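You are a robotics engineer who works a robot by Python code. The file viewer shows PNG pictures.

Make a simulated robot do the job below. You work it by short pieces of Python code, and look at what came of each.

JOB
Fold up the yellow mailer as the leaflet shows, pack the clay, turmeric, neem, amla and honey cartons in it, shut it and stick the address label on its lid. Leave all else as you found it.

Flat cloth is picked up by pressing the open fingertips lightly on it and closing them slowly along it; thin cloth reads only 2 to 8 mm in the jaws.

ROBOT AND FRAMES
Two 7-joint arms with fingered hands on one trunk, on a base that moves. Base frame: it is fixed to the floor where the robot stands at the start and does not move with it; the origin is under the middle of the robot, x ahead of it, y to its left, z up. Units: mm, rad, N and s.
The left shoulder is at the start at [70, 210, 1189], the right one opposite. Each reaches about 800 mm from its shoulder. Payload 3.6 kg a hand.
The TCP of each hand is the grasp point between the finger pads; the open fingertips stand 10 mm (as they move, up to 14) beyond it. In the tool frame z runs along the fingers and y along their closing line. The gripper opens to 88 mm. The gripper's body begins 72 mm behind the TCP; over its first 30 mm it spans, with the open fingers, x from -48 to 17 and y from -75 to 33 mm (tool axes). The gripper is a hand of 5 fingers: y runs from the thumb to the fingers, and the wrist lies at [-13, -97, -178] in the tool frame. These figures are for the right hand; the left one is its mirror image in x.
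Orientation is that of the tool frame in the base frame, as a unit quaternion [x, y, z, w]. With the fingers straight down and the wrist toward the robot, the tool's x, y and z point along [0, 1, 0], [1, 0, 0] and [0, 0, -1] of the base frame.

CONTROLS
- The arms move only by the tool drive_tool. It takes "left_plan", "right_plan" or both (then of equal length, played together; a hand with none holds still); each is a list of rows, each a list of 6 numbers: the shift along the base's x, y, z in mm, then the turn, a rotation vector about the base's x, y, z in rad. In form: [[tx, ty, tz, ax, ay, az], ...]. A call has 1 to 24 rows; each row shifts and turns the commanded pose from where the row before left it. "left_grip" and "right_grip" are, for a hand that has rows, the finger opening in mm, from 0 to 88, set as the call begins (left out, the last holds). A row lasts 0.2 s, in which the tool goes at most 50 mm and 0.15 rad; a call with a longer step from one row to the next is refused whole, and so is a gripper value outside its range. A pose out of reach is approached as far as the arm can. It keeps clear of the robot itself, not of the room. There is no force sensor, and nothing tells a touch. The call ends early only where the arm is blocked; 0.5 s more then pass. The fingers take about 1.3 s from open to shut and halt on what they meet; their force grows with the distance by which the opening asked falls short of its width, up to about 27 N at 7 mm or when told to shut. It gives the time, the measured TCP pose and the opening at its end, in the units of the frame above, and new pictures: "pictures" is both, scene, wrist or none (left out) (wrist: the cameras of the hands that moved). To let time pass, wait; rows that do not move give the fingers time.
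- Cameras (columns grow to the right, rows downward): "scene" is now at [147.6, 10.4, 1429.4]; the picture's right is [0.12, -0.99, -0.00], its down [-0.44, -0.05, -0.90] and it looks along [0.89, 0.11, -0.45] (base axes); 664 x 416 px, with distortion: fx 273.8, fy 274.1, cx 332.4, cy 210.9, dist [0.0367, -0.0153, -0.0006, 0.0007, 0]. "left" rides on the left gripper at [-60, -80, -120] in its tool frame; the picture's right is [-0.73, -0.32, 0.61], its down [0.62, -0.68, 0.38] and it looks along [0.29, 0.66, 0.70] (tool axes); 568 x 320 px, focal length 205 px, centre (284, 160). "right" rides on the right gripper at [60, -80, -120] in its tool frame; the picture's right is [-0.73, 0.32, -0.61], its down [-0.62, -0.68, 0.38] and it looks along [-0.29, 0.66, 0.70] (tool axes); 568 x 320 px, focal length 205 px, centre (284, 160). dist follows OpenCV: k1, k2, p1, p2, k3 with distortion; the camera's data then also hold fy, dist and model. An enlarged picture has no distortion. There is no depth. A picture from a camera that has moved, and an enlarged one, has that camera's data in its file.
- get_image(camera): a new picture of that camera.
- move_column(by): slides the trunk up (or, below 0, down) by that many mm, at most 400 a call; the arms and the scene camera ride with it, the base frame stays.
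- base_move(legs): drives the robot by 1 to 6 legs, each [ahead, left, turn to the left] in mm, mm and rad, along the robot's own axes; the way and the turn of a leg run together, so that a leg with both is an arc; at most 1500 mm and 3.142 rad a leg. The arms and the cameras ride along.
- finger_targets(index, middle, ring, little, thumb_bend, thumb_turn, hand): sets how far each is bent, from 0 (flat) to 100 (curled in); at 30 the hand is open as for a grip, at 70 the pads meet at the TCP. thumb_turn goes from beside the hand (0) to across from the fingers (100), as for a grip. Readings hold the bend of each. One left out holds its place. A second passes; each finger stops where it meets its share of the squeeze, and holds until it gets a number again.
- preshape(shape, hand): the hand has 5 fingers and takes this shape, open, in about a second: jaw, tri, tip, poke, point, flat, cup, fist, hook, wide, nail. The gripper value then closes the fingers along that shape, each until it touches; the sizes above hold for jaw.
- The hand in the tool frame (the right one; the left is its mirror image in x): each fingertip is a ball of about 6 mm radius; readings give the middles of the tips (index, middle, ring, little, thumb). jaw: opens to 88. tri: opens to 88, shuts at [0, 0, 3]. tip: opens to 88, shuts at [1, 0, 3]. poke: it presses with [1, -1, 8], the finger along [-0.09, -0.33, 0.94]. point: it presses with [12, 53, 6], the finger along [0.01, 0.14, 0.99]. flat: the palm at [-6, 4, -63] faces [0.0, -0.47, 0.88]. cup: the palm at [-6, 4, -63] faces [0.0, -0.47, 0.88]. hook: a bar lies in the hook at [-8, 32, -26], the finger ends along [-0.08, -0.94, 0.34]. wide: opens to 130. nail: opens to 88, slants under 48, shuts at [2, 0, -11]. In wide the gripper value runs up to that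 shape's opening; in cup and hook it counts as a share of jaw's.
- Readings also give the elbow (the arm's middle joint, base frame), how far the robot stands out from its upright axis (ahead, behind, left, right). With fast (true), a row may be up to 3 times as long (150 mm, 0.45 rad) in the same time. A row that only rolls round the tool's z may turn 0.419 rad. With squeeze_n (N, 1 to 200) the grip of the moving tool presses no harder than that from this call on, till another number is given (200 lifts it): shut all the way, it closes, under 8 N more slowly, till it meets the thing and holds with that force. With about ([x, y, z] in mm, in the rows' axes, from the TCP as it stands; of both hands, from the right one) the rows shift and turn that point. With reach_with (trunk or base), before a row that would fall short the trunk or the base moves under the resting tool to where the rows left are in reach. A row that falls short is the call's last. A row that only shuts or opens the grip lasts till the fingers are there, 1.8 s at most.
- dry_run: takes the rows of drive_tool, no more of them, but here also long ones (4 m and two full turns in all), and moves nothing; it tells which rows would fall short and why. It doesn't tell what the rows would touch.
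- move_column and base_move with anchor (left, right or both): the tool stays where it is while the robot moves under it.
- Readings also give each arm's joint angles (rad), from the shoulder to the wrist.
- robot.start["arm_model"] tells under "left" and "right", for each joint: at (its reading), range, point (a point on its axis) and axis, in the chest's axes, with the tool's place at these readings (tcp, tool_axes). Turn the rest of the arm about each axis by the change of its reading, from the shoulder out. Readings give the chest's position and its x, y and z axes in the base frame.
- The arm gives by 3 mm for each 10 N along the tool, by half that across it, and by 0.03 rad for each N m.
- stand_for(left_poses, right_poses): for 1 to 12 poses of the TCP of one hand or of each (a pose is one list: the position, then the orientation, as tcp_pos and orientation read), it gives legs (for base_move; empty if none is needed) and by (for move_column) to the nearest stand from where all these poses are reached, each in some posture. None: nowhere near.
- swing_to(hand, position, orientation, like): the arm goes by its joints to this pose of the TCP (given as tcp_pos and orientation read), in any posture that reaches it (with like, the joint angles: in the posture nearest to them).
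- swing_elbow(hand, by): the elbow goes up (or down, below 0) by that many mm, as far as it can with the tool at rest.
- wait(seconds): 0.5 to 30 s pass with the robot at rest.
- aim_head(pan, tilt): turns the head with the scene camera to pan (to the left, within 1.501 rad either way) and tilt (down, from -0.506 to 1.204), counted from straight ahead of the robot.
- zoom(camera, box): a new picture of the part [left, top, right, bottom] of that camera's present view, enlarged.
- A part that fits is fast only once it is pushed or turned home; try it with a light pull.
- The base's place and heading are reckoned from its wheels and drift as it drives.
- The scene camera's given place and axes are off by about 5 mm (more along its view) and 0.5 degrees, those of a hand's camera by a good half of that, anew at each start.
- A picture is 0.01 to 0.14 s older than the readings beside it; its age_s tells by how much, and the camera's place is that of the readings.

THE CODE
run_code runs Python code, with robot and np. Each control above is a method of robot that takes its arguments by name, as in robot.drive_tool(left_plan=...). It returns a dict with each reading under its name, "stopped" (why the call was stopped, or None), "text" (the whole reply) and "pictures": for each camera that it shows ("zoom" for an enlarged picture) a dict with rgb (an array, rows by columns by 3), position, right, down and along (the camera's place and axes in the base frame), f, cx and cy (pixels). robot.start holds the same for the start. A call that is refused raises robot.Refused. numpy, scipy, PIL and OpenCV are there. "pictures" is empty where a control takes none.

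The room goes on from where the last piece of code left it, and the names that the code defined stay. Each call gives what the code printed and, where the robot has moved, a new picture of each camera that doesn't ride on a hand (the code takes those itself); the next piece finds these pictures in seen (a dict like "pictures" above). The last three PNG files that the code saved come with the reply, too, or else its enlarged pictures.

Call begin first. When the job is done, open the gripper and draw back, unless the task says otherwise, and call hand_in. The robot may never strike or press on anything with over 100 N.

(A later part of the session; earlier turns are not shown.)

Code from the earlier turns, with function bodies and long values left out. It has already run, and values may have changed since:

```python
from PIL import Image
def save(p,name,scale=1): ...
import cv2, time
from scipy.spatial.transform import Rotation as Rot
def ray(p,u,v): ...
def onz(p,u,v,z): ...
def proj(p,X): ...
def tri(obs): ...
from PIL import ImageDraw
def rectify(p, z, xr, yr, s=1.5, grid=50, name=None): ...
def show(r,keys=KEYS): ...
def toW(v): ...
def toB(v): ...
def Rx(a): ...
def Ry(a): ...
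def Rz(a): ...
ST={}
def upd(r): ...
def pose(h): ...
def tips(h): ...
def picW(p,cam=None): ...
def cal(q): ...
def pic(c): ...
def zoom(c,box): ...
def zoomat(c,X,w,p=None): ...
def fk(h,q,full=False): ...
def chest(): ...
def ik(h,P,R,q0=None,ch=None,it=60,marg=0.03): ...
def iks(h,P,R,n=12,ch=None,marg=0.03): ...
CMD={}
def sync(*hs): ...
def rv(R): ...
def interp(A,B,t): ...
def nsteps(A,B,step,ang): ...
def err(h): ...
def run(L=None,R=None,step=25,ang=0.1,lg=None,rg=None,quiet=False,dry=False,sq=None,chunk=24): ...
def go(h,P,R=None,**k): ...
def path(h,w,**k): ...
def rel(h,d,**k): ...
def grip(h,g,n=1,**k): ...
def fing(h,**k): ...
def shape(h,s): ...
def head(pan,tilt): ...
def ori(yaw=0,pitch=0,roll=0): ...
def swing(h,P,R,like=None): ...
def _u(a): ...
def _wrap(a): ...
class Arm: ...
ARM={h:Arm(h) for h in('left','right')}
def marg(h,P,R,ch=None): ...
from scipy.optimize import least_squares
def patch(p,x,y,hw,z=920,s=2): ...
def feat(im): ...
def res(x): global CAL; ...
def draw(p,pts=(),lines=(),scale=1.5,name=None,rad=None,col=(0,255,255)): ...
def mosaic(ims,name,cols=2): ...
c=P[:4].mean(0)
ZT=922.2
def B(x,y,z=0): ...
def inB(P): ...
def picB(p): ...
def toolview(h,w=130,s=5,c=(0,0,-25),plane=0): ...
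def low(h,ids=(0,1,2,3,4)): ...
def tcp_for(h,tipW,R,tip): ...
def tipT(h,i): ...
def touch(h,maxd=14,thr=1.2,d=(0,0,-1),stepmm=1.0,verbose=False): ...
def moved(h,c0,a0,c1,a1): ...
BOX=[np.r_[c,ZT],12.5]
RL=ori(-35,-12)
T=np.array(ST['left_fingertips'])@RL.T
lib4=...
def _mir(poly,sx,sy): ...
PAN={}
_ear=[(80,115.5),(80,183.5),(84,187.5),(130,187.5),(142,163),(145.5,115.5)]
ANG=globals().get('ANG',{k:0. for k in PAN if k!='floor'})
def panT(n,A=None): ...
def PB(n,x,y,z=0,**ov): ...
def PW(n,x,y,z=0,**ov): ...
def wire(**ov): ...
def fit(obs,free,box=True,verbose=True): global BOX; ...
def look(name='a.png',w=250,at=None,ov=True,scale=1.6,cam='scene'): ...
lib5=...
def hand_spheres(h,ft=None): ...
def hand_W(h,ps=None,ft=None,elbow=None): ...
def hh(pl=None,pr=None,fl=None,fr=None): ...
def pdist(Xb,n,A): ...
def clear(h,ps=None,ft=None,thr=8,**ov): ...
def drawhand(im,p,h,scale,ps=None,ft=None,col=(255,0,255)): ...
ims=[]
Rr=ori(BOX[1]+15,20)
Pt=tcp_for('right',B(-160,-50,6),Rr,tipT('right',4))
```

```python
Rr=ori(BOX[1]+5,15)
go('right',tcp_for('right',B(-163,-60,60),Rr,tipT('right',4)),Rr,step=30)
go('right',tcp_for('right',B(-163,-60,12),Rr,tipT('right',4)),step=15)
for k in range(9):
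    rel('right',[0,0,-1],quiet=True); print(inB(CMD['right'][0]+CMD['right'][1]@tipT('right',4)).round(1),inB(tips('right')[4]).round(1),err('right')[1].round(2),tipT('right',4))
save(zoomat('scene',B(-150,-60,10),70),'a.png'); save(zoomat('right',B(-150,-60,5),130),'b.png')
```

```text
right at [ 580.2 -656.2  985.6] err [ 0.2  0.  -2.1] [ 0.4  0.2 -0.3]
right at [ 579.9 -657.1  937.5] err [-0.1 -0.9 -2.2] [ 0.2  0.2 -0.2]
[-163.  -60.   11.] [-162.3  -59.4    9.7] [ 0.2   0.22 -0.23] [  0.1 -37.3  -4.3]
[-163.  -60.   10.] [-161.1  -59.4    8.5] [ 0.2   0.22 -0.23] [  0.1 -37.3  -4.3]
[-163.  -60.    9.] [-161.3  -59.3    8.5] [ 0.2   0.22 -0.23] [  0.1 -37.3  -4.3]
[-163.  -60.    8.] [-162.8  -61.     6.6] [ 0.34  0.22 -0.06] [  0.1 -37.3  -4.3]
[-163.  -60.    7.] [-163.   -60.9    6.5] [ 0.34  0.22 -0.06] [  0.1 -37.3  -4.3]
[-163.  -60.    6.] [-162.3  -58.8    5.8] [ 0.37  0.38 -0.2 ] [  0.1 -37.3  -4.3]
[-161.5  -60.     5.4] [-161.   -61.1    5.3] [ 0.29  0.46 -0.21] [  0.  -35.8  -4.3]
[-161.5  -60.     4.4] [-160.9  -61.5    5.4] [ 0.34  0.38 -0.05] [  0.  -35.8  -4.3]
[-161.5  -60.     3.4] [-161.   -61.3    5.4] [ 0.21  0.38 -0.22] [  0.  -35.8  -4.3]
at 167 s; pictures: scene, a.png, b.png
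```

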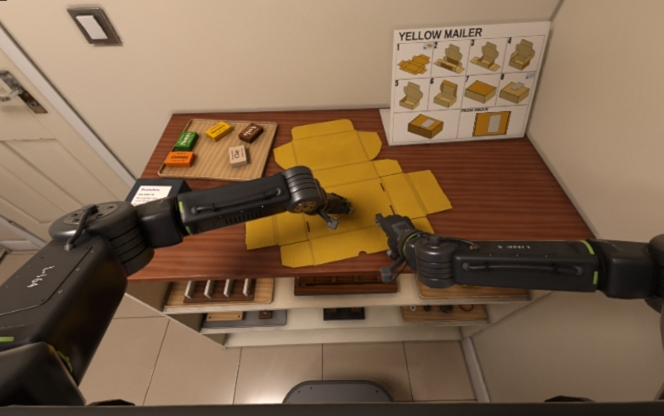

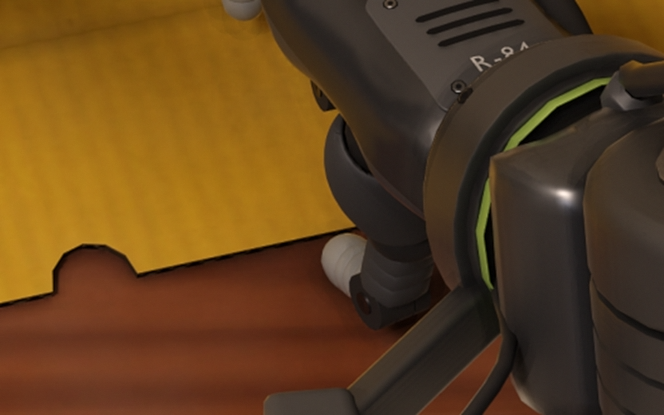

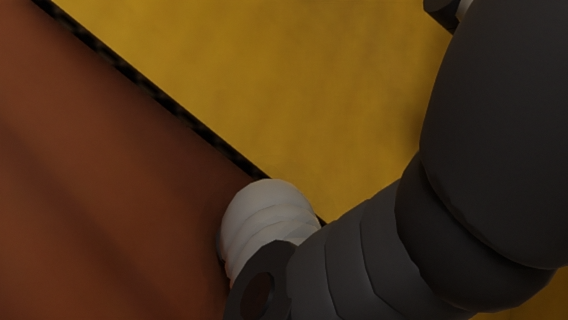

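```python
ims=[]
ex=Rz(BOX[1])@[1,0,0]
for k in range(6):
    rel('right',ex*3.5,quiet=True,step=2); print(inB(CMD['right'][0]+CMD['right'][1]@[0,-35.8,-4.3]).round(1),inB(tips('right')[4]).round(1),err('right')[1].round(2),tipT('right',4))
    if k>=2: ims.append(draw(zoomat('scene',B(-145,-40,5),70),lines=wire(),scale=1))
mosaic(ims,'a.png'); save(zoomat('right',B(-145,-60,5),160),'b.png')
```

```text
[-158.   -60.     3.4] [-160.4  -60.4    4.9] [ 0.19  0.7  -0.06] [ -0.3 -36.5  -3.8]
[-154.5  -60.     3.4] [-157.7  -59.8    5.3] [ 0.11  0.78 -0.06] [  0.1 -36.7  -5. ]
[-151.   -60.     3.4] [-156.4  -58.8    5.1] [ 0.04  0.87 -0.17] [ -0.1 -37.1  -3.2]
[-147.5  -60.     3.4] [-153.3  -60.4    7.2] [ 0.12  0.95 -0.16] [  0.3 -38.3  -4.5]
[-144.   -60.     3.4] [-149.1  -60.1    5.3] [ 0.12  0.95 -0.16] [  0.3 -38.3  -4.5]
[-140.5  -60.     3.4] [-145.5  -60.7    7.4] [ 0.12  0.95 -0.16] [ -1.2 -36.6  -5.6]
at 172 s; pictures: scene, a.png, b.png
```

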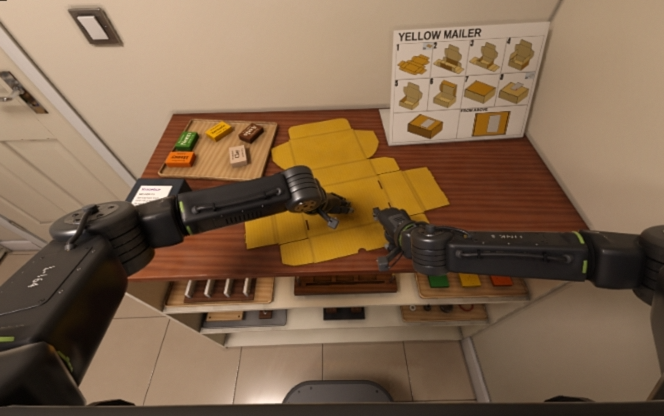

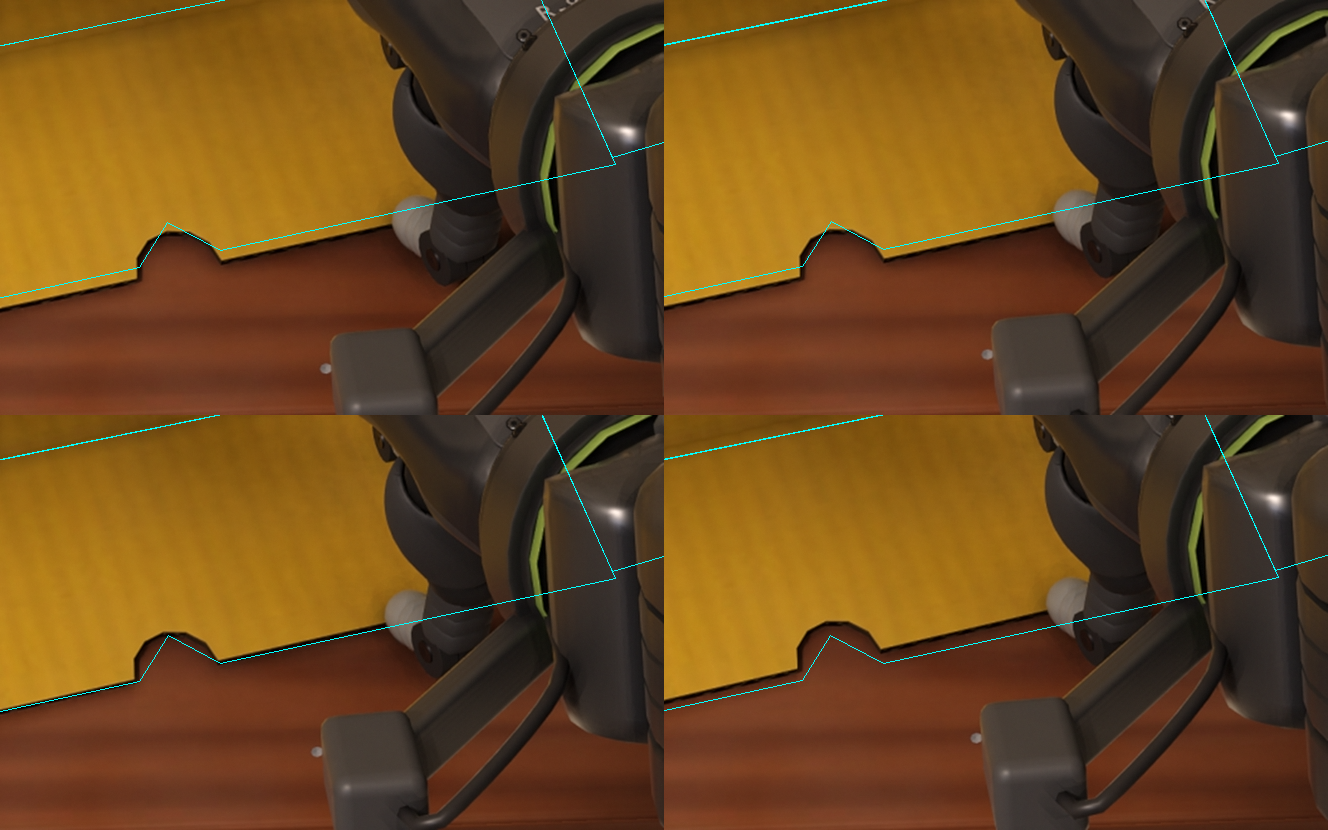

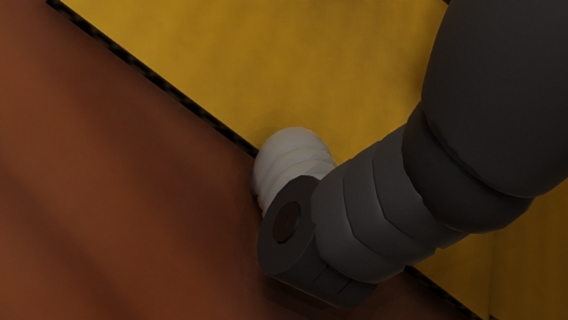

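```python
rel('right',-ex*8+[0,0,3],quiet=True); rel('left',[0,0,50],step=20)
r=shape('left','wide'); robot.wait(seconds=0.5); upd(robot.get_image(camera='left')); print(ST['left_fingertips'],ST['left_bend'],ST['left_grip_width'])
go('left',[600,-330,1080],ori(-60,0),step=30)
z=look()
```

```text
left at [ 621.1 -521.1  973.3] err [ 0.2 -0.4 -0.1] [-0.1 -0.1 -0.2]
[[-4.8, 70.9, -12.4], [8.9, 73.4, -10.9], [23.1, 74.4, -15.2], [39.8, 64.5, -32.1], [-8.3, -63.1, -6.6]] [13.0, 14.0, 10.0, 0.0, 4.0, 77.0] 108.8
left at [ 601.9 -329.4 1080.4] err [1.9 0.6 0.4] [-0.1 -0.2  0. ]
at 179 s; pictures: scene, a.png
```

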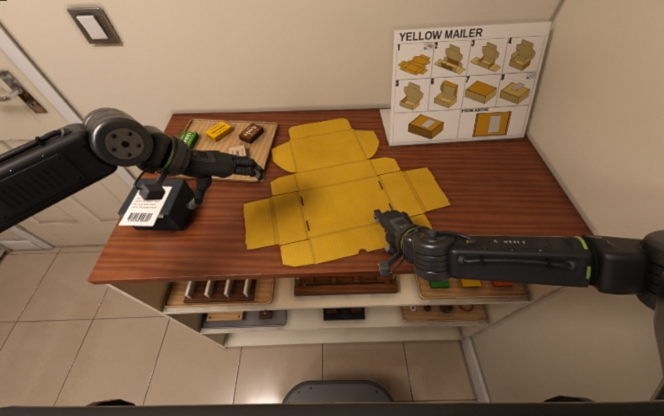

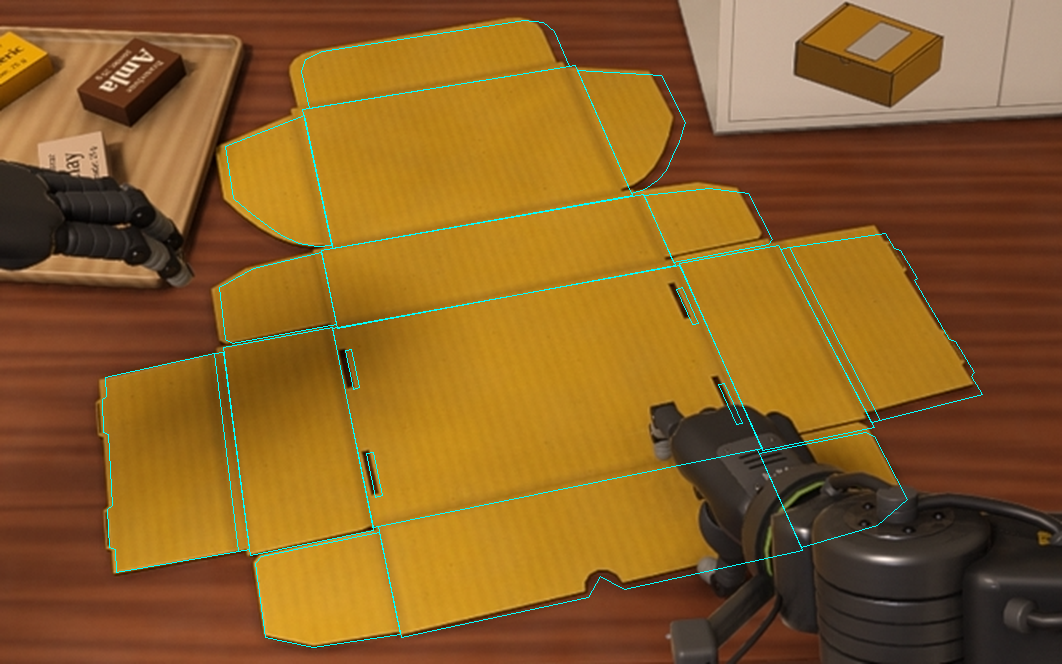

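```python
lib6=r'''
def classes(rgb):
    im=cv2.GaussianBlur(rgb.astype('f4'),(0,0),0.8); R_,G_,B_=im[...,0],im[...,1],im[...,2]
    yel=(G_-B_)/(R_+8)
    robot_=((R_-B_)/(R_+8)<0.3)&(R_<125)
    return yel,robot_
def autofit(ps,free=(),box=True,rng=(14,7,4),skip=(),verbose=True,thr=0.40):
    global BOX
    ps=ps if isinstance(ps,list) else [ps]; free=list(free)
    CL=[classes(p['rgb']) for p in ps]
    for rg in rng:
        obs=[]
        for p,(yel,rob) in zip(ps,CL):
            H,W=yel.shape; mask=np.zeros((H,W),'u1'); UV={}
            for n,v in PAN.items():
                X=np.array([PW(n,x,y) for x,y in v[3]])
                if ((X-p['position'])@p['along']).min()<10: continue
                UV[n]=proj(p,X); cv2.fillPoly(mask,[np.round(UV[n]*8).astype('i4')],1,shift=3)
            for n in UV:
                if n in skip: continue
                poly=np.array(PAN[n][3],float); R,t=panT(n)
                for a,b in zip(poly,np.roll(poly,-1,0)):
                    L=np.linalg.norm(b-a); k=int(L/7)
                    if k<1: continue
                    for s in (np.arange(k)+.5)/k:
                        q=a+(b-a)*s; X=B(*(R@np.r_[q,0]+t)); uv,uv2=proj(p,[X,B(*(R@np.r_[q+(b-a)/L,0]+t))])
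                        d=uv2-uv; nn=np.array([-d[1],d[0]])/(np.linalg.norm(d)+1e-9); px=p['f']/((X-p['position'])@p['along'])
                        r=max(3,rg*px)
                        if min(uv)<r+4 or uv[0]>W-r-5 or uv[1]>H-r-5: continue
                        mm=lambda z:mask[int(round(z[1])),int(round(z[0]))]
                        if mm(uv+nn*3) and not mm(uv-nn*3): nn=-nn
                        elif not(mm(uv-nn*3) and not mm(uv+nn*3)): continue
                        if mm(uv+nn*r): continue
                        ts=np.arange(-r,r,0.5); P_=(uv+ts[:,None]*nn).astype('f4')
                        y=cv2.remap(yel,P_[:,:1].copy(),P_[:,1:].copy(),cv2.INTER_LINEAR)[:,0]
                        cr=np.where((y[:-1]>thr)&(y[1:]<=thr))[0]
                        if len(cr)==0: continue
                        i=cr[np.argmin(abs(ts[cr]))]; tt=ts[i]+0.5*(y[i]-thr)/(y[i]-y[i+1]); z=uv+nn*(tt+max(4,3*px))
                        if not(0<=z[0]<W-1 and 0<=z[1]<H-1) or rob[int(z[1]),int(z[0])]: continue
                        obs.append((p,n,q,uv+nn*tt,nn,px))
        b0=(BOX[0].copy(),BOX[1]); x0=np.r_[[ANG[k] for k in free],[0,0,0] if box else []]
        def rs(x):
            global BOX
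            if box: BOX=[b0[0]+np.r_[x[-3:-1],0],b0[1]+x[-1]]
            A={**ANG,**dict(zip(free,x))}; T={n:panT(n,A) for n in PAN}; Rb=Rz(BOX[1]); out=[]
            for p in ps:
                o=[a for a in obs if a[0] is p]
                if not o: continue
                X=np.array([T[a[1]][0][:,:2]@a[2]+T[a[1]][1] for a in o])@Rb.T+BOX[0]
                out+=list(((proj(p,X)-np.array([a[3] for a in o]))*np.array([a[4] for a in o])).sum(1)/np.array([a[5] for a in o]))
            return np.r_[out,(x-x0)*0.05]
        so=least_squares(rs,x0,loss='cauchy',f_scale=max(0.7,rg/5)); r=rs(so.x)[:len(obs)]; ANG.update(dict(zip(free,map(float,so.x))))
    if verbose: print('BOX',BOX[0].round(1),round(BOX[1],2),{k:round(ANG[k],1) for k in free},'n',len(obs),'med',np.median(abs(r)).round(2))
'''
open('lib6.py','w').write(lib6); exec(lib6)
t0=time.time(); autofit(z); print(time.time()-t0)
draw(z,lines=wire(),scale=1.6,name='a.png')
yel,rob=classes(z['rgb']); Image.fromarray(np.dstack([np.clip(yel*400,0,255),(yel>0.4)*255,rob*255]).astype('u1')).save('b.png')
```

```text
BOX [ 693.9 -570.   922.2] 13.62 {} n 249 med 0.59
1.636138677597046
at 179 s; pictures: a.png, b.png
```

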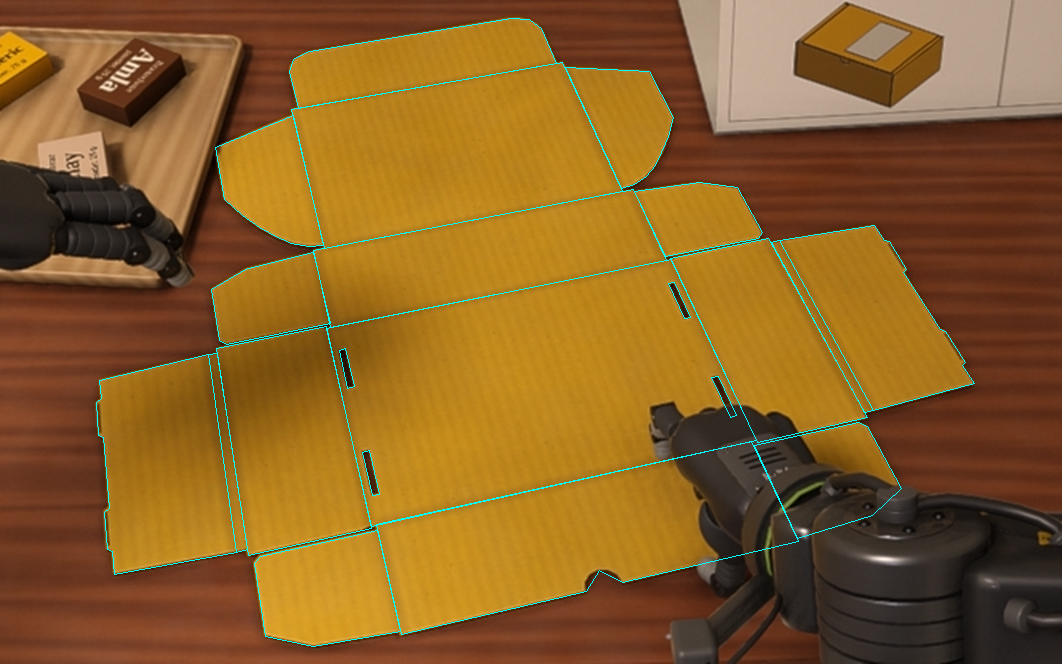

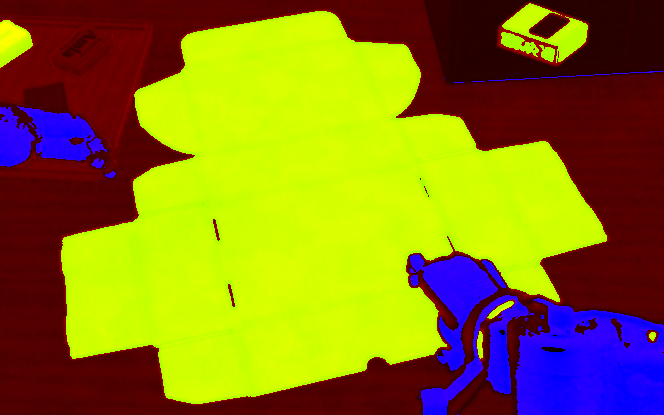

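```python
rel('right',[0,0,40],step=15); go('right',[560,-830,1060],ori(45,10),step=30)
RL=ori(-62,-1.5)
print((np.array(ST['left_fingertips'])@RL.T).round(1))
go('left',B(5,0,50),RL,step=25); go('left',B(5,0,4),step=12); print(low('left'))
for k in range(6):
    rel('left',[0,0,-2],quiet=True); print(round(CMD['left'][0][2]-ZT,1),err('left')[0].round(1),err('left')[1].round(2),low('left'),ST['left_fingertips'][1],ST['left_fingertips'][4])
    if np.linalg.norm(err('left')[1])>1.5: break
rel('left',[-25,-5,0],step=5)
z=zoomat('scene',B(20,0,30),260); autofit(z,rng=(25,12,5)); draw(z,lines=wire(),scale=1.6,name='a.png')
```

```text
right at [ 591.9 -654.6  970.6] err [-0.8 -1.2 -3.1] [ 0.2  0.2 -0.1]
right at [ 559.6 -831.5 1057.7] err [-0.4 -1.5 -2.3] [-0.   0.2 -0.1]
[[ 29.2 -65.1  10.5]
 [ 41.  -59.4   9.1]
 [ 54.  -52.6  11.9]
 [ 64.4 -39.5  29.1]
 [-33.2  62.1  14.6]]
left at [ 699.9 -569.9  971.5] err [ 1.2 -1.1 -0.7] [-0.1  0.2 -0.2]
left at [ 700.6 -570.8  925.6] err [ 1.8 -2.  -0.6] [-0.1  0.3 -0.2]
[ 7.9  6.5  9.2 26.3 12.1]
2.0 [ 2.3 -0.1  0.8] [-0.14  0.2  -0.23] [ 7.4  5.9  8.7 25.8 11.4] [8.3, 71.4, -11.0] [-0.2, -70.8, -12.8]
0.0 [ 0.8 -0.4 -0.3] [-0.25  0.19 -0.23] [ 4.4  2.9  5.7 22.8  8.2] [8.3, 71.4, -11.0] [-0.2, -70.8, -12.8]
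-2.0 [3.3 0.4 0.1] [-0.25  0.19 -0.23] [ 2.8  1.3  4.1 21.2  6.6] [8.3, 71.4, -11.0] [-0.2, -70.8, -12.8]
-4.0 [3.4 0.6 1.6] [-0.47  0.06 -0.23] [ 2.6  1.7  3.9 21.   5.8] [8.2, 70.8, -11.5] [-0.2, -70.8, -12.8]
-6.0 [1.7 0.4 1.1] [-0.56 -0.18 -0.23] [ 0.4 -0.6  1.7 18.8  3. ] [8.2, 70.8, -11.5] [-0.2, -70.8, -12.8]
-8.0 [1.6 1.2 2.3] [-0.88 -0.55 -0.24] [ 0.1  0.   1.5 18.6  1.7] [8.9, 72.4, -12.3] [-0.2, -70.8, -12.8]
left at [ 676.6 -575.2  916.7] err [ 2.8 -1.3  2.5] [-1.1 -0.6  0.1]
BOX [ 693.8 -570.1  922.2] 13.58 {} n 228 med 0.57
at 193 s; pictures: scene, a.png
```

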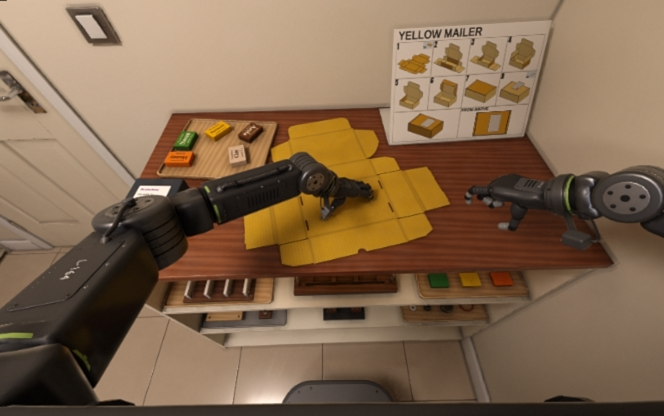

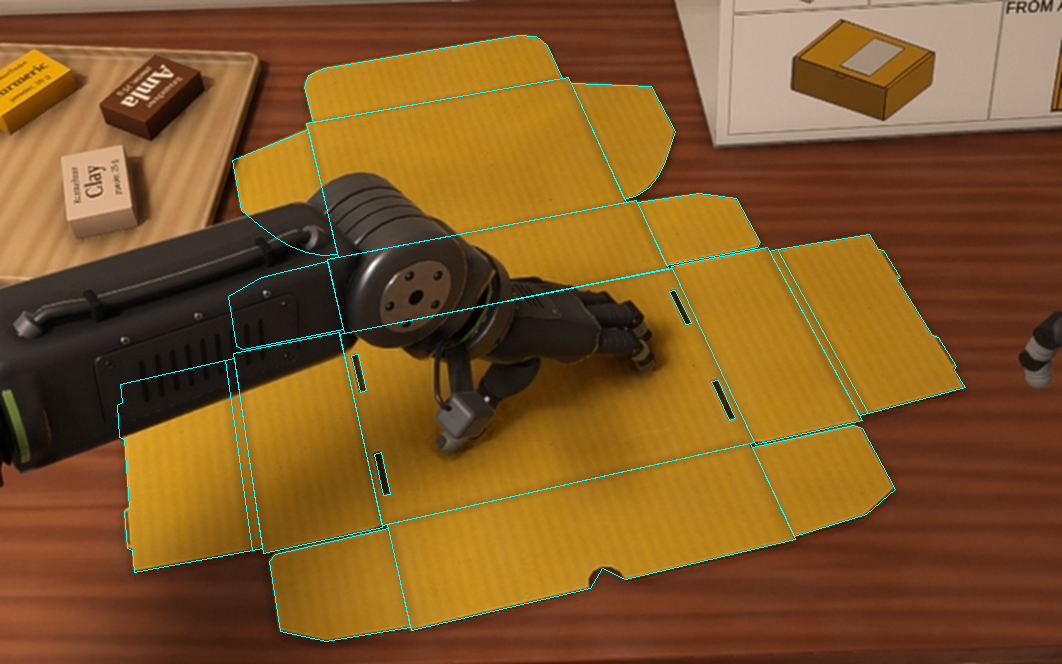

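```python
go('left',CMD['left'][0]+[0,0,-1],ori(-62,0.5)); print(low('left'),inB(tips('left')).round())
Rr=ori(BOX[1]-5,15); tt=np.array([0,-36.5,-4.3])
Pt=tcp_for('right',B(-160,-50,4),Rr,tt); print(marg('right',Pt,Rr),hh(pr=(Pt,Rr)))
go('right',tcp_for('right',B(-160,-50,50),Rr,tt),Rr,step=30)
go('right',tcp_for('right',B(-160,-50,4),Rr,tt),step=12)
def rep(h,i): print(inB(CMD[h][0]+CMD[h][1]@tt).round(1),inB(tips(h)[i]).round(1),err(h)[1].round(2),tipT(h,i))
for x in(-152,-147,-143,-140):
    go('right',tcp_for('right',B(x,-50,4),Rr,tt),step=2,quiet=True); rep('right',4)
ims=[draw(zoomat('scene',B(-135,-20,5),80),lines=wire(),scale=1)]
for x,zz in((-139.5,9),(-139,14),(-138,20)):
    go('right',tcp_for('right',B(x,-50,zz),Rr,tt),step=2,quiet=True); rep('right',4)
    ims.append(draw(zoomat('scene',B(-135,-20,5),80),lines=wire(),scale=1))
mosaic(ims,'a.png'); save(zoomat('right',B(-145,-40,5),200),'b.png')
```

```text
left at [ 676.3 -575.2  917.3] err [ 2.5 -1.3  4.1] [-0.5 -0.5 -0.1]
[ 3.   0.6  4.5 21.4  0.4] [[ -5. -70.   9.]
 [  6. -67.   7.]
 [ 22. -64.  11.]
 [ 35. -53.  27.]
 [-36.  68.   6.]]
0.38175440496284363 (50.7, 'palm', 'f0')
right at [ 586.6 -650.2  975.1] err [ 0.7  0.7 -2.4] [ 0.4  0.  -0.2]
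right at [ 584.2 -649.2  931.2] err [-1.7  1.7 -0.3] [ 0.3  0.2 -0. ]
[-152.  -50.    4.] [-153.1  -49.1    5.5] [ 0.39  0.66 -0.02] [  0.7 -36.2  -4.3]
[-147.  -50.    4.] [-150.4  -48.8    5.6] [ 0.39  0.66 -0.02] [  0.1 -37.3  -4.4]
[-143.  -50.    4.] [-148.2  -51.3    6. ] [0.39 0.83 0.04] [ -0.3 -38.3  -5.3]
[-140.  -50.    4.] [-143.6  -49.2    7.2] [0.29 0.75 0.13] [  0.  -37.3  -4.7]
[-139.5  -50.     9. ] [-142.1  -49.4    5.3] [ 0.21  0.51 -0.05] [  0.2 -37.4  -3.6]
[-139.  -50.   14.] [-139.4  -50.1   11.7] [ 0.36  0.34 -0.03] [ -0.2 -35.7  -3.9]
[-138.  -50.   20.] [-137.8  -50.4   16.5] [ 0.35  0.02 -0.2 ] [ -0.9 -36.8  -3.7]
at 206 s; pictures: scene, a.png, b.png
```

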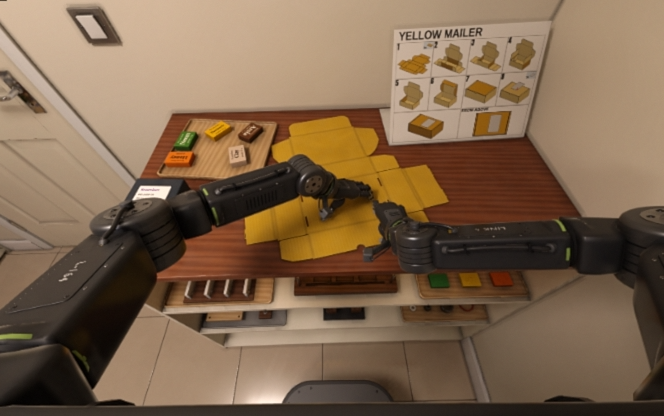

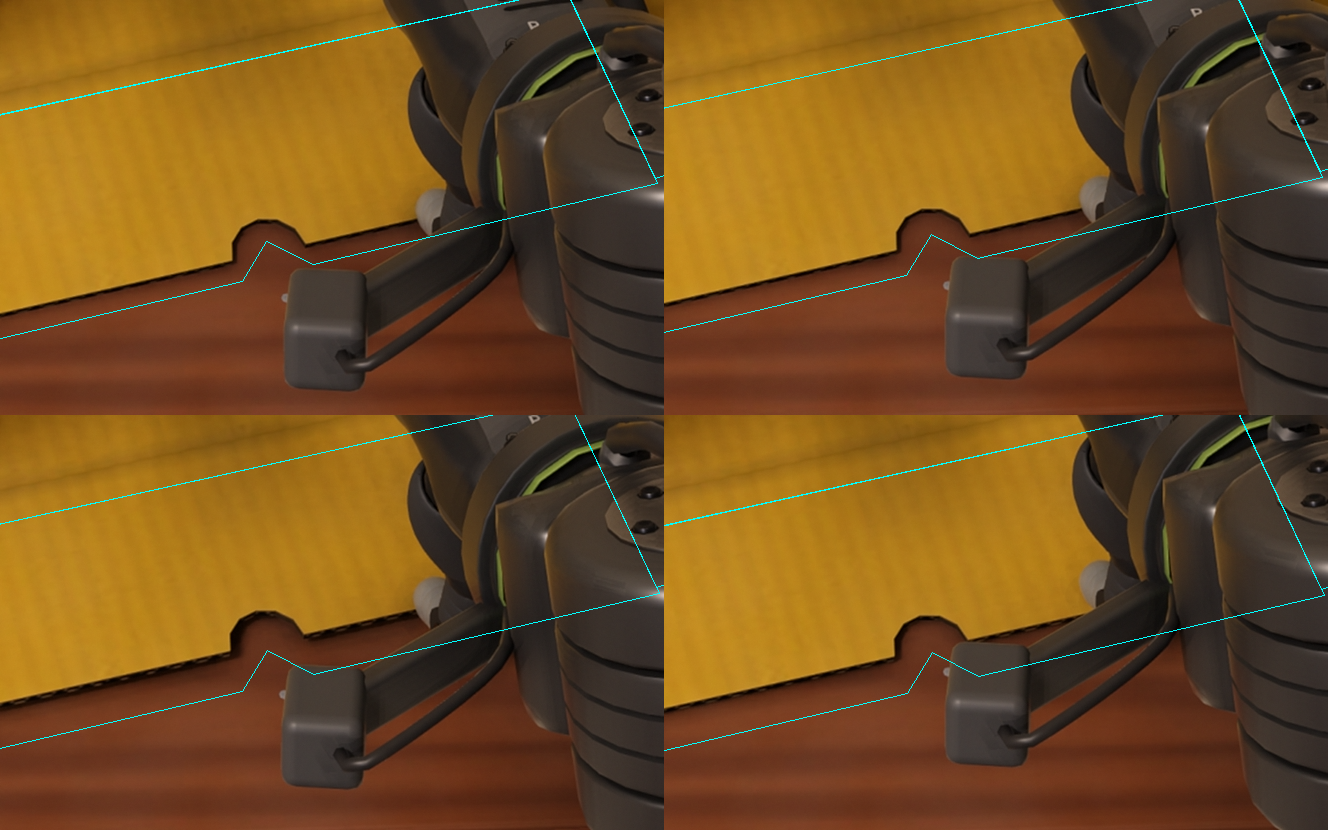

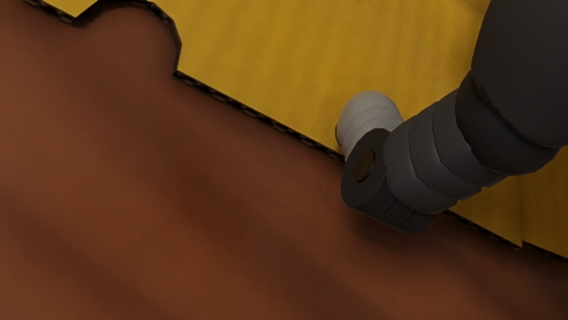

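```python
run(L=[(CMD['left'][0]+[0,0,70],CMD['left'][1])],R=[(CMD['right'][0]+[-10,0,60],CMD['right'][1])],step=20)
run(L=[([620,-330,1050],ori(-20,10))],R=[([640,-800,1050],ori(20,10))],step=30)
shape('left','poke'); shape('right','poke'); robot.wait(seconds=0.5); s=pic('scene')
print(ST['left_fingertips'],ST['left_bend']);print(ST['right_fingertips'],ST['right_bend'])
z=zoomat('scene',B(20,0,30),260); autofit(z,rng=(20,10,5)); draw(z,lines=wire(),scale=1.6,name='a.png')
for h,s_ in(('left',1),('right',-1)):
    print(h,B(85,230*s_,5),[round(marg(h,B(85,230*s_,5),ori(-s_*y,p)),2) for y in(0,20,40) for p in(0,10,20)])
```

```text
left at [ 674.2 -574.8  981.8] err [ 0.4 -0.9 -1.4] [ 0.1 -0.  -0.2]
right at [ 596.8 -645.9 1006. ] err [-0.5 -0.2 -1.5] [ 0.4  0.  -0.2]
left at [ 621.7 -332.3 1049.6] err [ 1.7 -2.3 -0.4] [ 0.1 -0.4 -0.2]
right at [ 639.6 -799.  1048.3] err [-0.4  1.  -1.7] [ 0.3  0.  -0.3]
[[-2.3, 0.8, 3.6], [7.1, -4.5, -39.9], [21.5, -6.2, -46.5], [30.7, -6.7, -52.5], [-5.4, -0.6, -33.8]] [71.0, 93.0, 95.0, 96.0, 100.0, 100.0]
[[1.3, 1.4, 2.6], [-7.9, -3.1, -35.9], [-20.8, -7.0, -40.4], [-32.3, -7.5, -46.5], [10.8, 1.0, -30.7]] [70.0, 90.0, 91.0, 92.0, 100.0, 90.0]
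BOX [ 705.4 -568.4  922.2] 13.13 {} n 263 med 0.54
left [ 735.909 -325.141  927.2  ] [np.float64(0.66), np.float64(0.68), np.float64(0.64), np.float64(0.84), np.float64(0.96), np.float64(1.03), np.float64(0.86), np.float64(1.02), np.float64(1.04)]
right [ 840.395 -773.118  927.2  ] [np.float64(0.58), np.float64(0.83), np.float64(0.94), np.float64(0.26), np.float64(0.65), np.float64(0.78), -1, -1, -1]
at 214 s; pictures: scene, a.png
```

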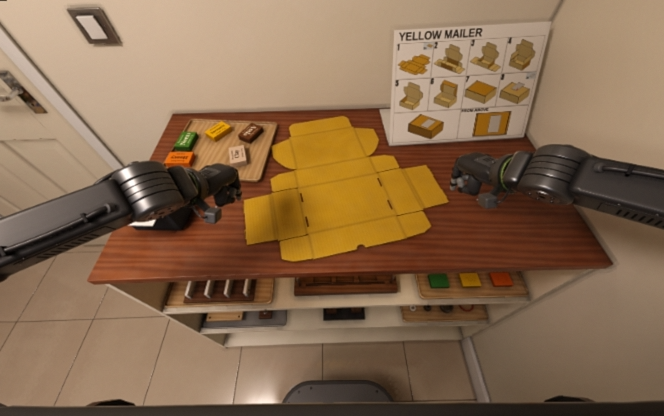

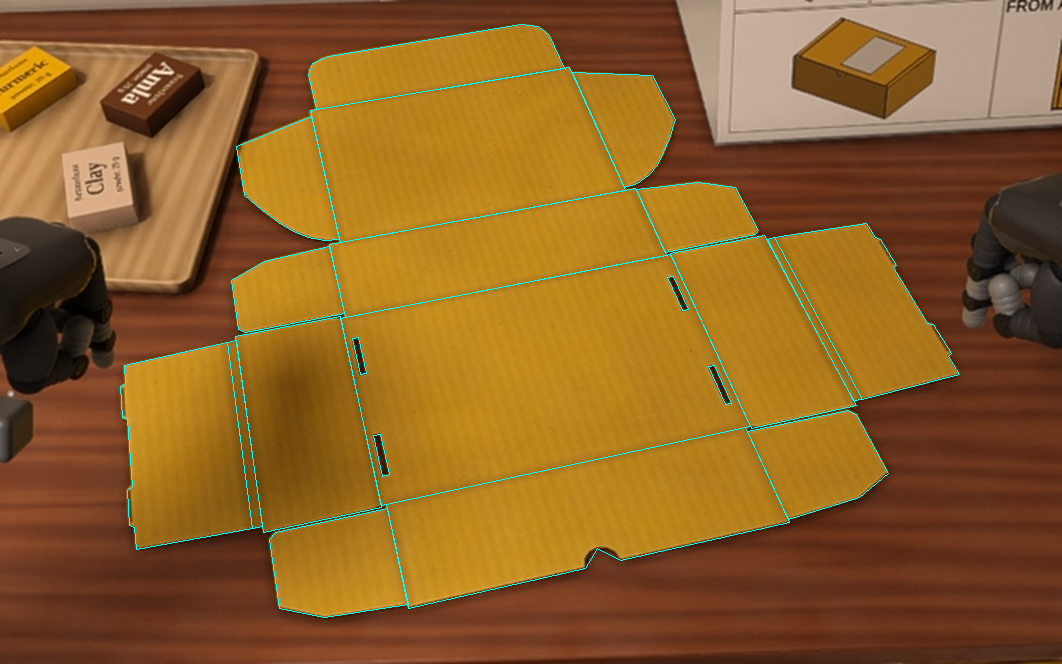

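```python
tl,tr=tipT('left',0),tipT('right',0)
RL=ori(0,8); Rr=ori(8,8)
def two(pl,pr,Rl=None,Rr_=None,**k):
    Rl=CMD['left'][1] if Rl is None else Rl; Rr_=CMD['right'][1] if Rr_ is None else Rr_
    return run(L=[(tcp_for('left',pl,Rl,tl),Rl)],R=[(tcp_for('right',pr,Rr_,tr),Rr_)],**k)
two(B(88,222,50),B(88,-222,50),RL,Rr,step=30)
two(B(88,222,10),B(88,-222,10),step=12); print(inB(tips('left')[0]),inB(tips('right')[0]))
two(B(88,222,4),B(88,-222,4.5),step=3); print(inB(tips('left')[0]),inB(tips('right')[0]))
def BB(c,a,x,y,z): return np.r_[c,ZT]+Rz(a)@np.array([x,y,z],float)
two(BB([665,-566],6,78,222,4),BB([665,-566],6,78,-222,4.5),step=7); print(inB(tips('left')[0]),inB(tips('right')[0]))
BOX=[np.array([665,-566,ZT]),6]
z=zoomat('scene',B(20,0,30),270); autofit(z,rng=(25,12,5)); draw(z,lines=wire(),scale=1.6,name='a.png')
```

```text
left at [ 741.  -332.3  975.7] err [ 1.7 -2.3  0. ] [-0.1 -0.1 -0.2]
right at [ 839.  -765.5  972.5] err [-0.9  0.6 -2.1] [ 0.2 -0.1  0.1]
left at [ 741.2 -331.4  934.9] err [ 1.8 -1.4 -0.8] [-0.1 -0.3 -0.2]
right at [ 839.3 -766.2  931.8] err [-0.6  0.  -2.8] [ 0.2 -0.1  0.1]
[ 89.479 220.169   9.256] [  87.412 -221.835    7.228]
left at [ 741.9 -331.1  928. ] err [ 2.6 -1.2 -1.7] [-0.1 -0.3 -0.2]
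right at [ 838.3 -765.2  928.3] err [-1.7  1.  -0.8] [ 0.2 -0.1 -0. ]
[ 90.252 220.281   2.356] [  86.62  -220.647    3.728]
left at [ 720.4 -335.9  928.7] err [ 2.4 -1.1 -1. ] [-0.1 -0.3 -0.2]
right at [ 761.8 -780.1  927.8] err [-2.5  0.1 -1.3] [ 0.2 -0.1 -0. ]
[ 65.868 221.607   4.605] [   6.445 -216.19     3.798]
BOX [ 664.8 -565.6  922.2] 5.45 {} n 251 med 0.46
at 223 s; pictures: scene, a.png
```

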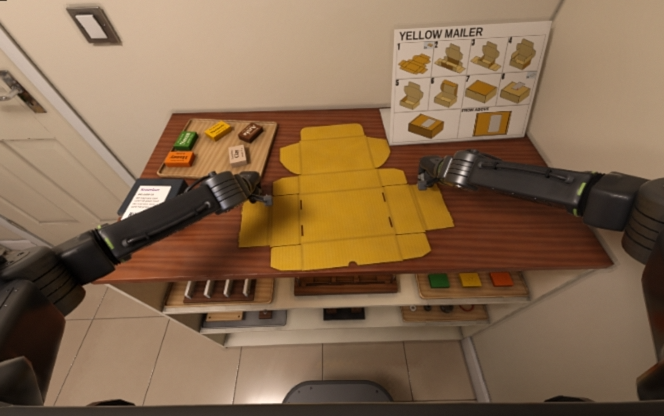

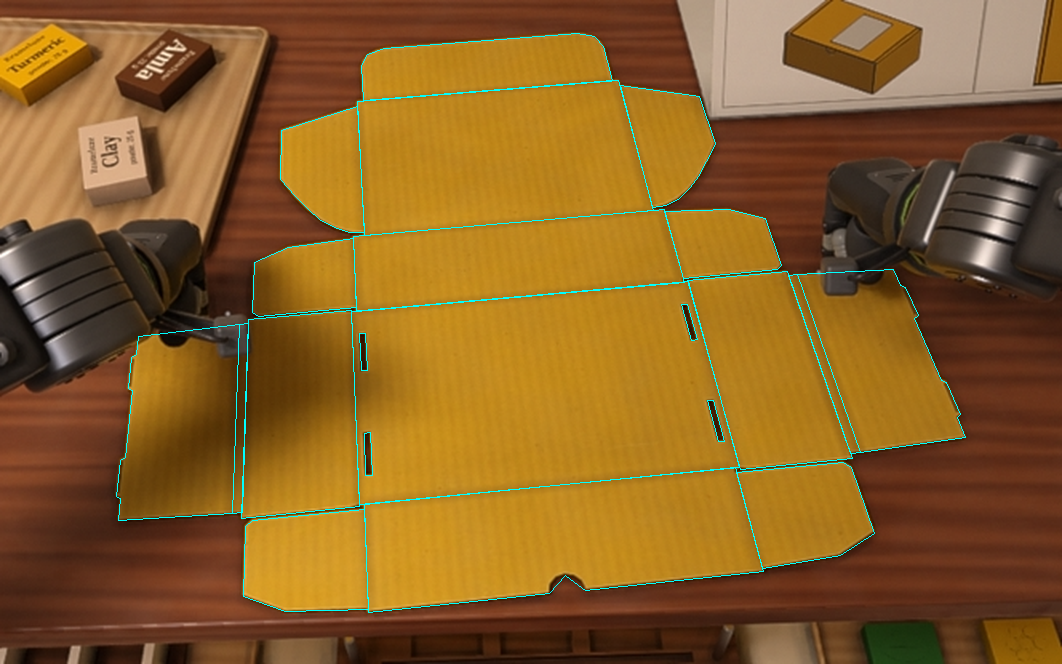

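```python
two(BB([602,-562],1.2,78,222,4),BB([602,-562],1.2,78,-222,4.5),step=7)
two(BB([602,-562],1.2,84,222,60),BB([602,-562],1.2,84,-222,60),step=15)
BOX=[np.array([602,-562,ZT]),0.8]
z=zoomat('scene',B(20,0,30),280); autofit(z,rng=(15,8,4)); draw(z,lines=wire(),scale=1.6,name='a.png')
```

```text
left at [ 676.2 -335.6  929.2] err [ 2.1  0.5 -0.5] [-0.1 -0.3 -0.2]
right at [ 681.  -782.8  928.3] err [-2.1  1.  -0.8] [ 0.2 -0.1 -0. ]
left at [ 681.4 -336.5  984.6] err [ 1.4 -0.5 -1.1] [-0.1 -0.3 -0.2]
right at [ 689.7 -783.6  983.1] err [ 0.6  0.1 -1.5] [ 0.2 -0.1 -0. ]
BOX [ 602.8 -561.4  922.2] 0.37 {} n 261 med 0.58
at 228 s; pictures: scene, a.png
```

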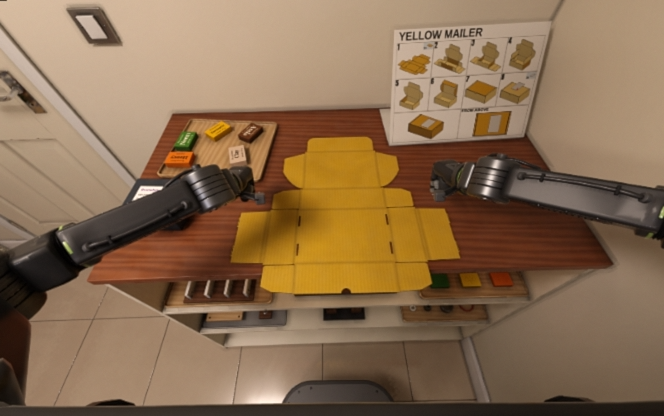

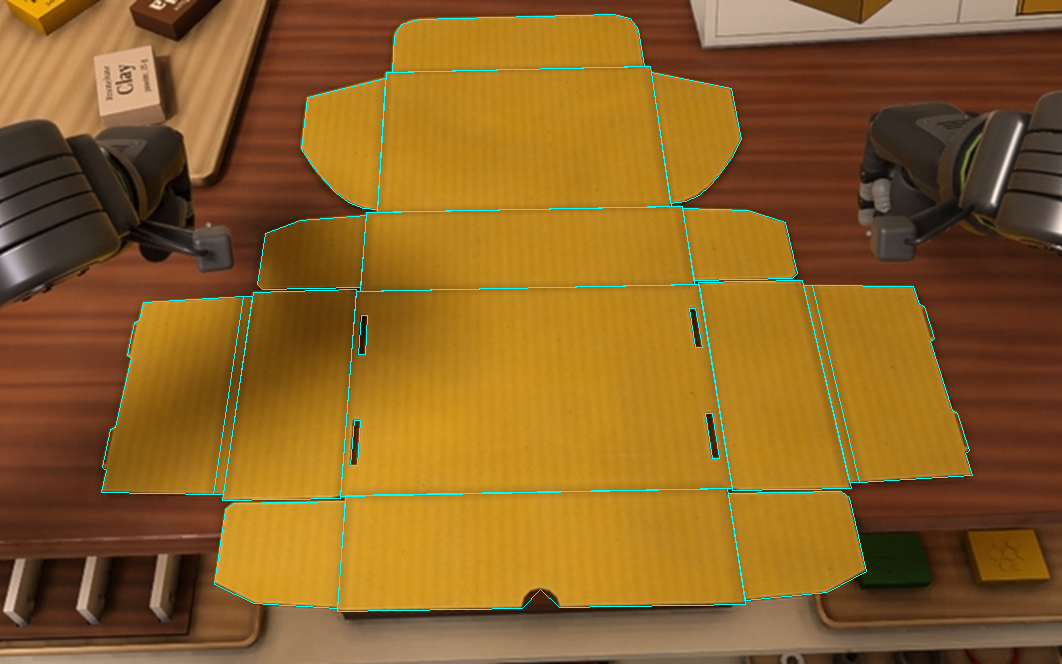

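```python
run(L=[([640,-380,1030],ori(-60,0))],R=[([560,-800,1050],ori(35,10))],step=30)
shape('right','flat'); shape('left','jaw'); robot.wait(seconds=0.5); s=pic('scene')
print(ST['left_fingertips'],ST['left_grip_width']);print(ST['right_fingertips'],ST['right_bend'])
tm=tipT('right',1)
RL=ori(-90,0); PL=B(0,35,6); print('L',marg('left',PL,RL))
for th,pitch in [(-12,22),(0,22),(20,18),(45,10),(70,5),(90,0),(110,-5),(130,-10)]:
    Rr=ori(30,pitch); X=PW('F',-76.5-56,-45,-8.5,F=th); Pt=tcp_for('right',X,Rr,tm)
    print(th,inB(X).round(),round(marg('right',Pt,Rr),2),hh((PL,RL),(Pt,Rr)),clear('right',(Pt,Rr),F=max(th,0)),clear('left',(PL,RL),F=max(th,0)))
```

```text
left at [ 643.2 -380.4 1027.9] err [ 3.2 -0.4 -2.1] [-0.2  0.1 -0.5]
right at [ 559.9 -799.3 1047.3] err [-0.1  0.7 -2.7] [ 0.4  0.5 -0.2]
[[-3.6, 45.1, 3.7], [8.6, 43.8, 4.0], [22.8, 45.9, 1.4], [37.2, 39.3, -10.5], [-0.4, -48.1, 2.0]] 79.7
[[9.1, 77.9, -16.3], [-8.6, 88.7, -15.9], [-26.9, 80.7, -20.2], [-46.0, 62.8, -30.3], [34.8, 46.2, -39.5]] [1.0, 0.0, 0.0, 0.0, 70.0, 0.0]
L 0.7496982104671797
-12 [-130.  -45.  -20.] 0.37 (120.3, 't0', 't1') {'F': (-3.8, 'f2')} {'floor': (-4.0, 't1'), 'table': (-2.5, 't1')}
0 [-133.  -45.   -8.] 0.32 (121.3, 't0', 't1') {'F': (-6.4, 'f1')} {'floor': (-4.0, 't1'), 'table': (-2.5, 't1')}
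20 [-132.  -45.   11.] 0.2 (118.6, 'f0', 't1') {'F': (-6.0, 'f2')} {'floor': (-4.0, 't1'), 'table': (-2.5, 't1')}
45 [-122.  -45.   34.] 0.05 (108.0, 'f0', 't1') {'F': (-4.1, 'f2')} {'floor': (-4.0, 't1'), 'table': (-2.5, 't1')}
70 [-104.  -45.   50.] -1 (90.9, 'f0', 't1') {'F': (-0.4, 't2')} {'floor': (-4.0, 't1'), 'table': (-2.5, 't1')}
90 [-85. -45.  56.] 0.01 (74.6, 'f0', 't1') {'F': (0.4, 't2')} {'floor': (-4.0, 't1'), 'table': (-2.5, 't1')}
110 [-65. -45.  56.] 0.06 (57.5, 'f0', 't1') {'F': (1.9, 't2')} {'floor': (-4.0, 't1'), 'table': (-2.5, 't1')}
130 [-47. -45.  48.] 0.15 (41.4, 'f0', 't1') {'F': (2.5, 't1')} {'floor': (-4.0, 't1'), 'table': (-2.5, 't1')}
at 233 s; pictures: scene
```

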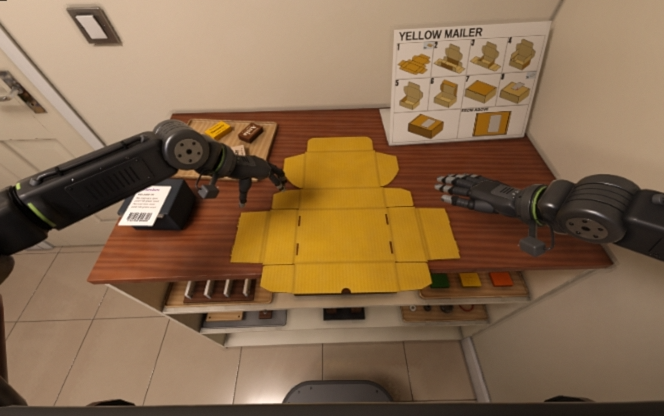

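```python
def wall_pose(th,yaw,pitch,y=-35,r=57,off=9,roll=0):
    Rr=ori(yaw,pitch,roll); T=np.array(ST['right_fingertips'])[:4]@Rr.T
    n=Rz(BOX[1])@panT('F',{**ANG,'F':th})[0][:,2]; i=np.argmax(T@n)
    X=PW('F',-76.5-r,y,-off,F=th); Pt=X-T[2]-n*((T[i]-T[2])@n)
    return Pt,Rr
for yaw in(45,55):
  for th,pitch in [(-15,28),(0,28),(20,25),(45,20),(70,15),(90,10),(110,5),(130,0)]:
    Pt,Rr=wall_pose(th,yaw,pitch)
    print(yaw,th,round(marg('right',Pt,Rr),2),hh((PL,RL),(Pt,Rr)),clear('right',(Pt,Rr),F=max(th,0)))
```

```text
45 -15 0.52 (118.3, 't0', 't2') {'F': (0.8, 'f3')}
45 0 0.45 (120.3, 't0', 't2') {'F': (-5.9, 'f2')}
45 20 0.33 (118.1, 'f0', 't2') {'F': (-4.6, 'f3')}
45 45 0.19 (107.7, 'f0', 't2') {'F': (-0.1, 'f3')}
45 70 0.12 (89.5, 'f0', 't2') {'F': (3.0, 't3')}
45 90 0.1 (71.2, 'f0', 't2') {'F': (3.0, 't2')}
45 110 0.13 (52.9, 'f0', 't1') {'F': (3.0, 't2')}
45 130 0.19 (34.9, 'f0', 't1') {'F': (3.0, 't2')}
55 -15 0.57 (118.2, 't0', 't2') {'F': (0.5, 'f3')}
55 0 0.49 (120.3, 't0', 't2') {'F': (-5.9, 'f2')}
55 20 0.38 (118.7, 'f0', 't2') {'F': (-6.7, 'f3')}
55 45 0.25 (110.2, 'f0', 't2') {'F': (-1.0, 'f3')}
55 70 0.17 (93.5, 'f0', 't2') {'F': (3.0, 't3')}
55 90 0.15 (75.3, 'f0', 't2') {'F': (3.0, 't3')}
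55 110 0.19 (54.3, 'f0', 't2') {'F': (3.0, 't3')}
55 130 0.25 (35.6, 'f0', 't2') {'F': (3.0, 't2')}
at 233 s; pictures: none, as the robot has not moved
```

```python
RL=ori(-88,-1); 
go('left',B(0,35,50),RL,step=25); go('left',B(0,35,13),step=15); go('left',B(0,35,3),step=3); print(low('left'))
P0,R0=wall_pose(-25,55,28); print(clear('right',(P0,R0)),inB(P0))
Pa=P0+[-50,-25,0]; print(clear('right',(Pa,R0),thr=30))
go('right',Pa+[0,0,90],R0,step=30); go('right',Pa,step=20); go('right',P0,step=12)
print(inB(tips('right')).round(),toW(ST['right_elbow']))
ims=[draw(zoomat('scene',B(-80,-30,5),160),lines=wire(),scale=1)]
path('right',[wall_pose(th,55,p) for th,p in[(0,28),(20,25),(45,20)]],step=6); print(err('left'))
ANG['F']=48; z=zoomat('scene',B(-40,0,5),260); autofit(z,['F'],rng=(15,8,4)); ims.append(draw(z,lines=wire(),scale=1))
mosaic(ims,'a.png')
```

```text
left at [ 605.1 -526.8  970.4] err [ 2.5 -0.4 -1.8] [-0.1  0.3 -0.1]
left at [ 604.6 -527.   934.4] err [ 2.  -0.5 -0.8] [-0.3  0.3  0. ]
left at [ 605.1 -526.6  931.6] err [ 2.5 -0.2  6.4] [-1.7 -0.2  0. ]
[ 2.2  0.5  3.9 19.8  2.4]
{} [-178.564  -69.794  -95.445]
{}
right at [ 373.7 -657.2  915.7] err [-1.   0.2 -1.1] [-0.   0.3 -0.3]
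right at [ 375.6 -657.5  824. ] err [ 0.9 -0.1 -2.8] [ 0.1  0.4 -0.2]
right at [ 423.7 -633.7  824.4] err [-1.  -1.2 -2.4] [ 0.1  0.4 -0.1]
[[-151.  -16.  -47.]
 [-131.  -18.  -42.]
 [-121.  -37.  -42.]
 [-118.  -64.  -42.]
 [-195.  -33.  -41.]] [ 294.959 -986.979 1137.1  ]
right at [ 414.6 -638.9  902.1] err [-0.1 -0.6 -3.9] [0.2 0.8 0.1]
(array([ 2.534, -0.598,  6.4  ]), array([-1.923, -0.017, -0.11 ]))
BOX [ 603.7 -562.5  922.2] 0.59 {'F': 39.3} n 163 med 0.47
at 249 s; pictures: scene, a.png
```

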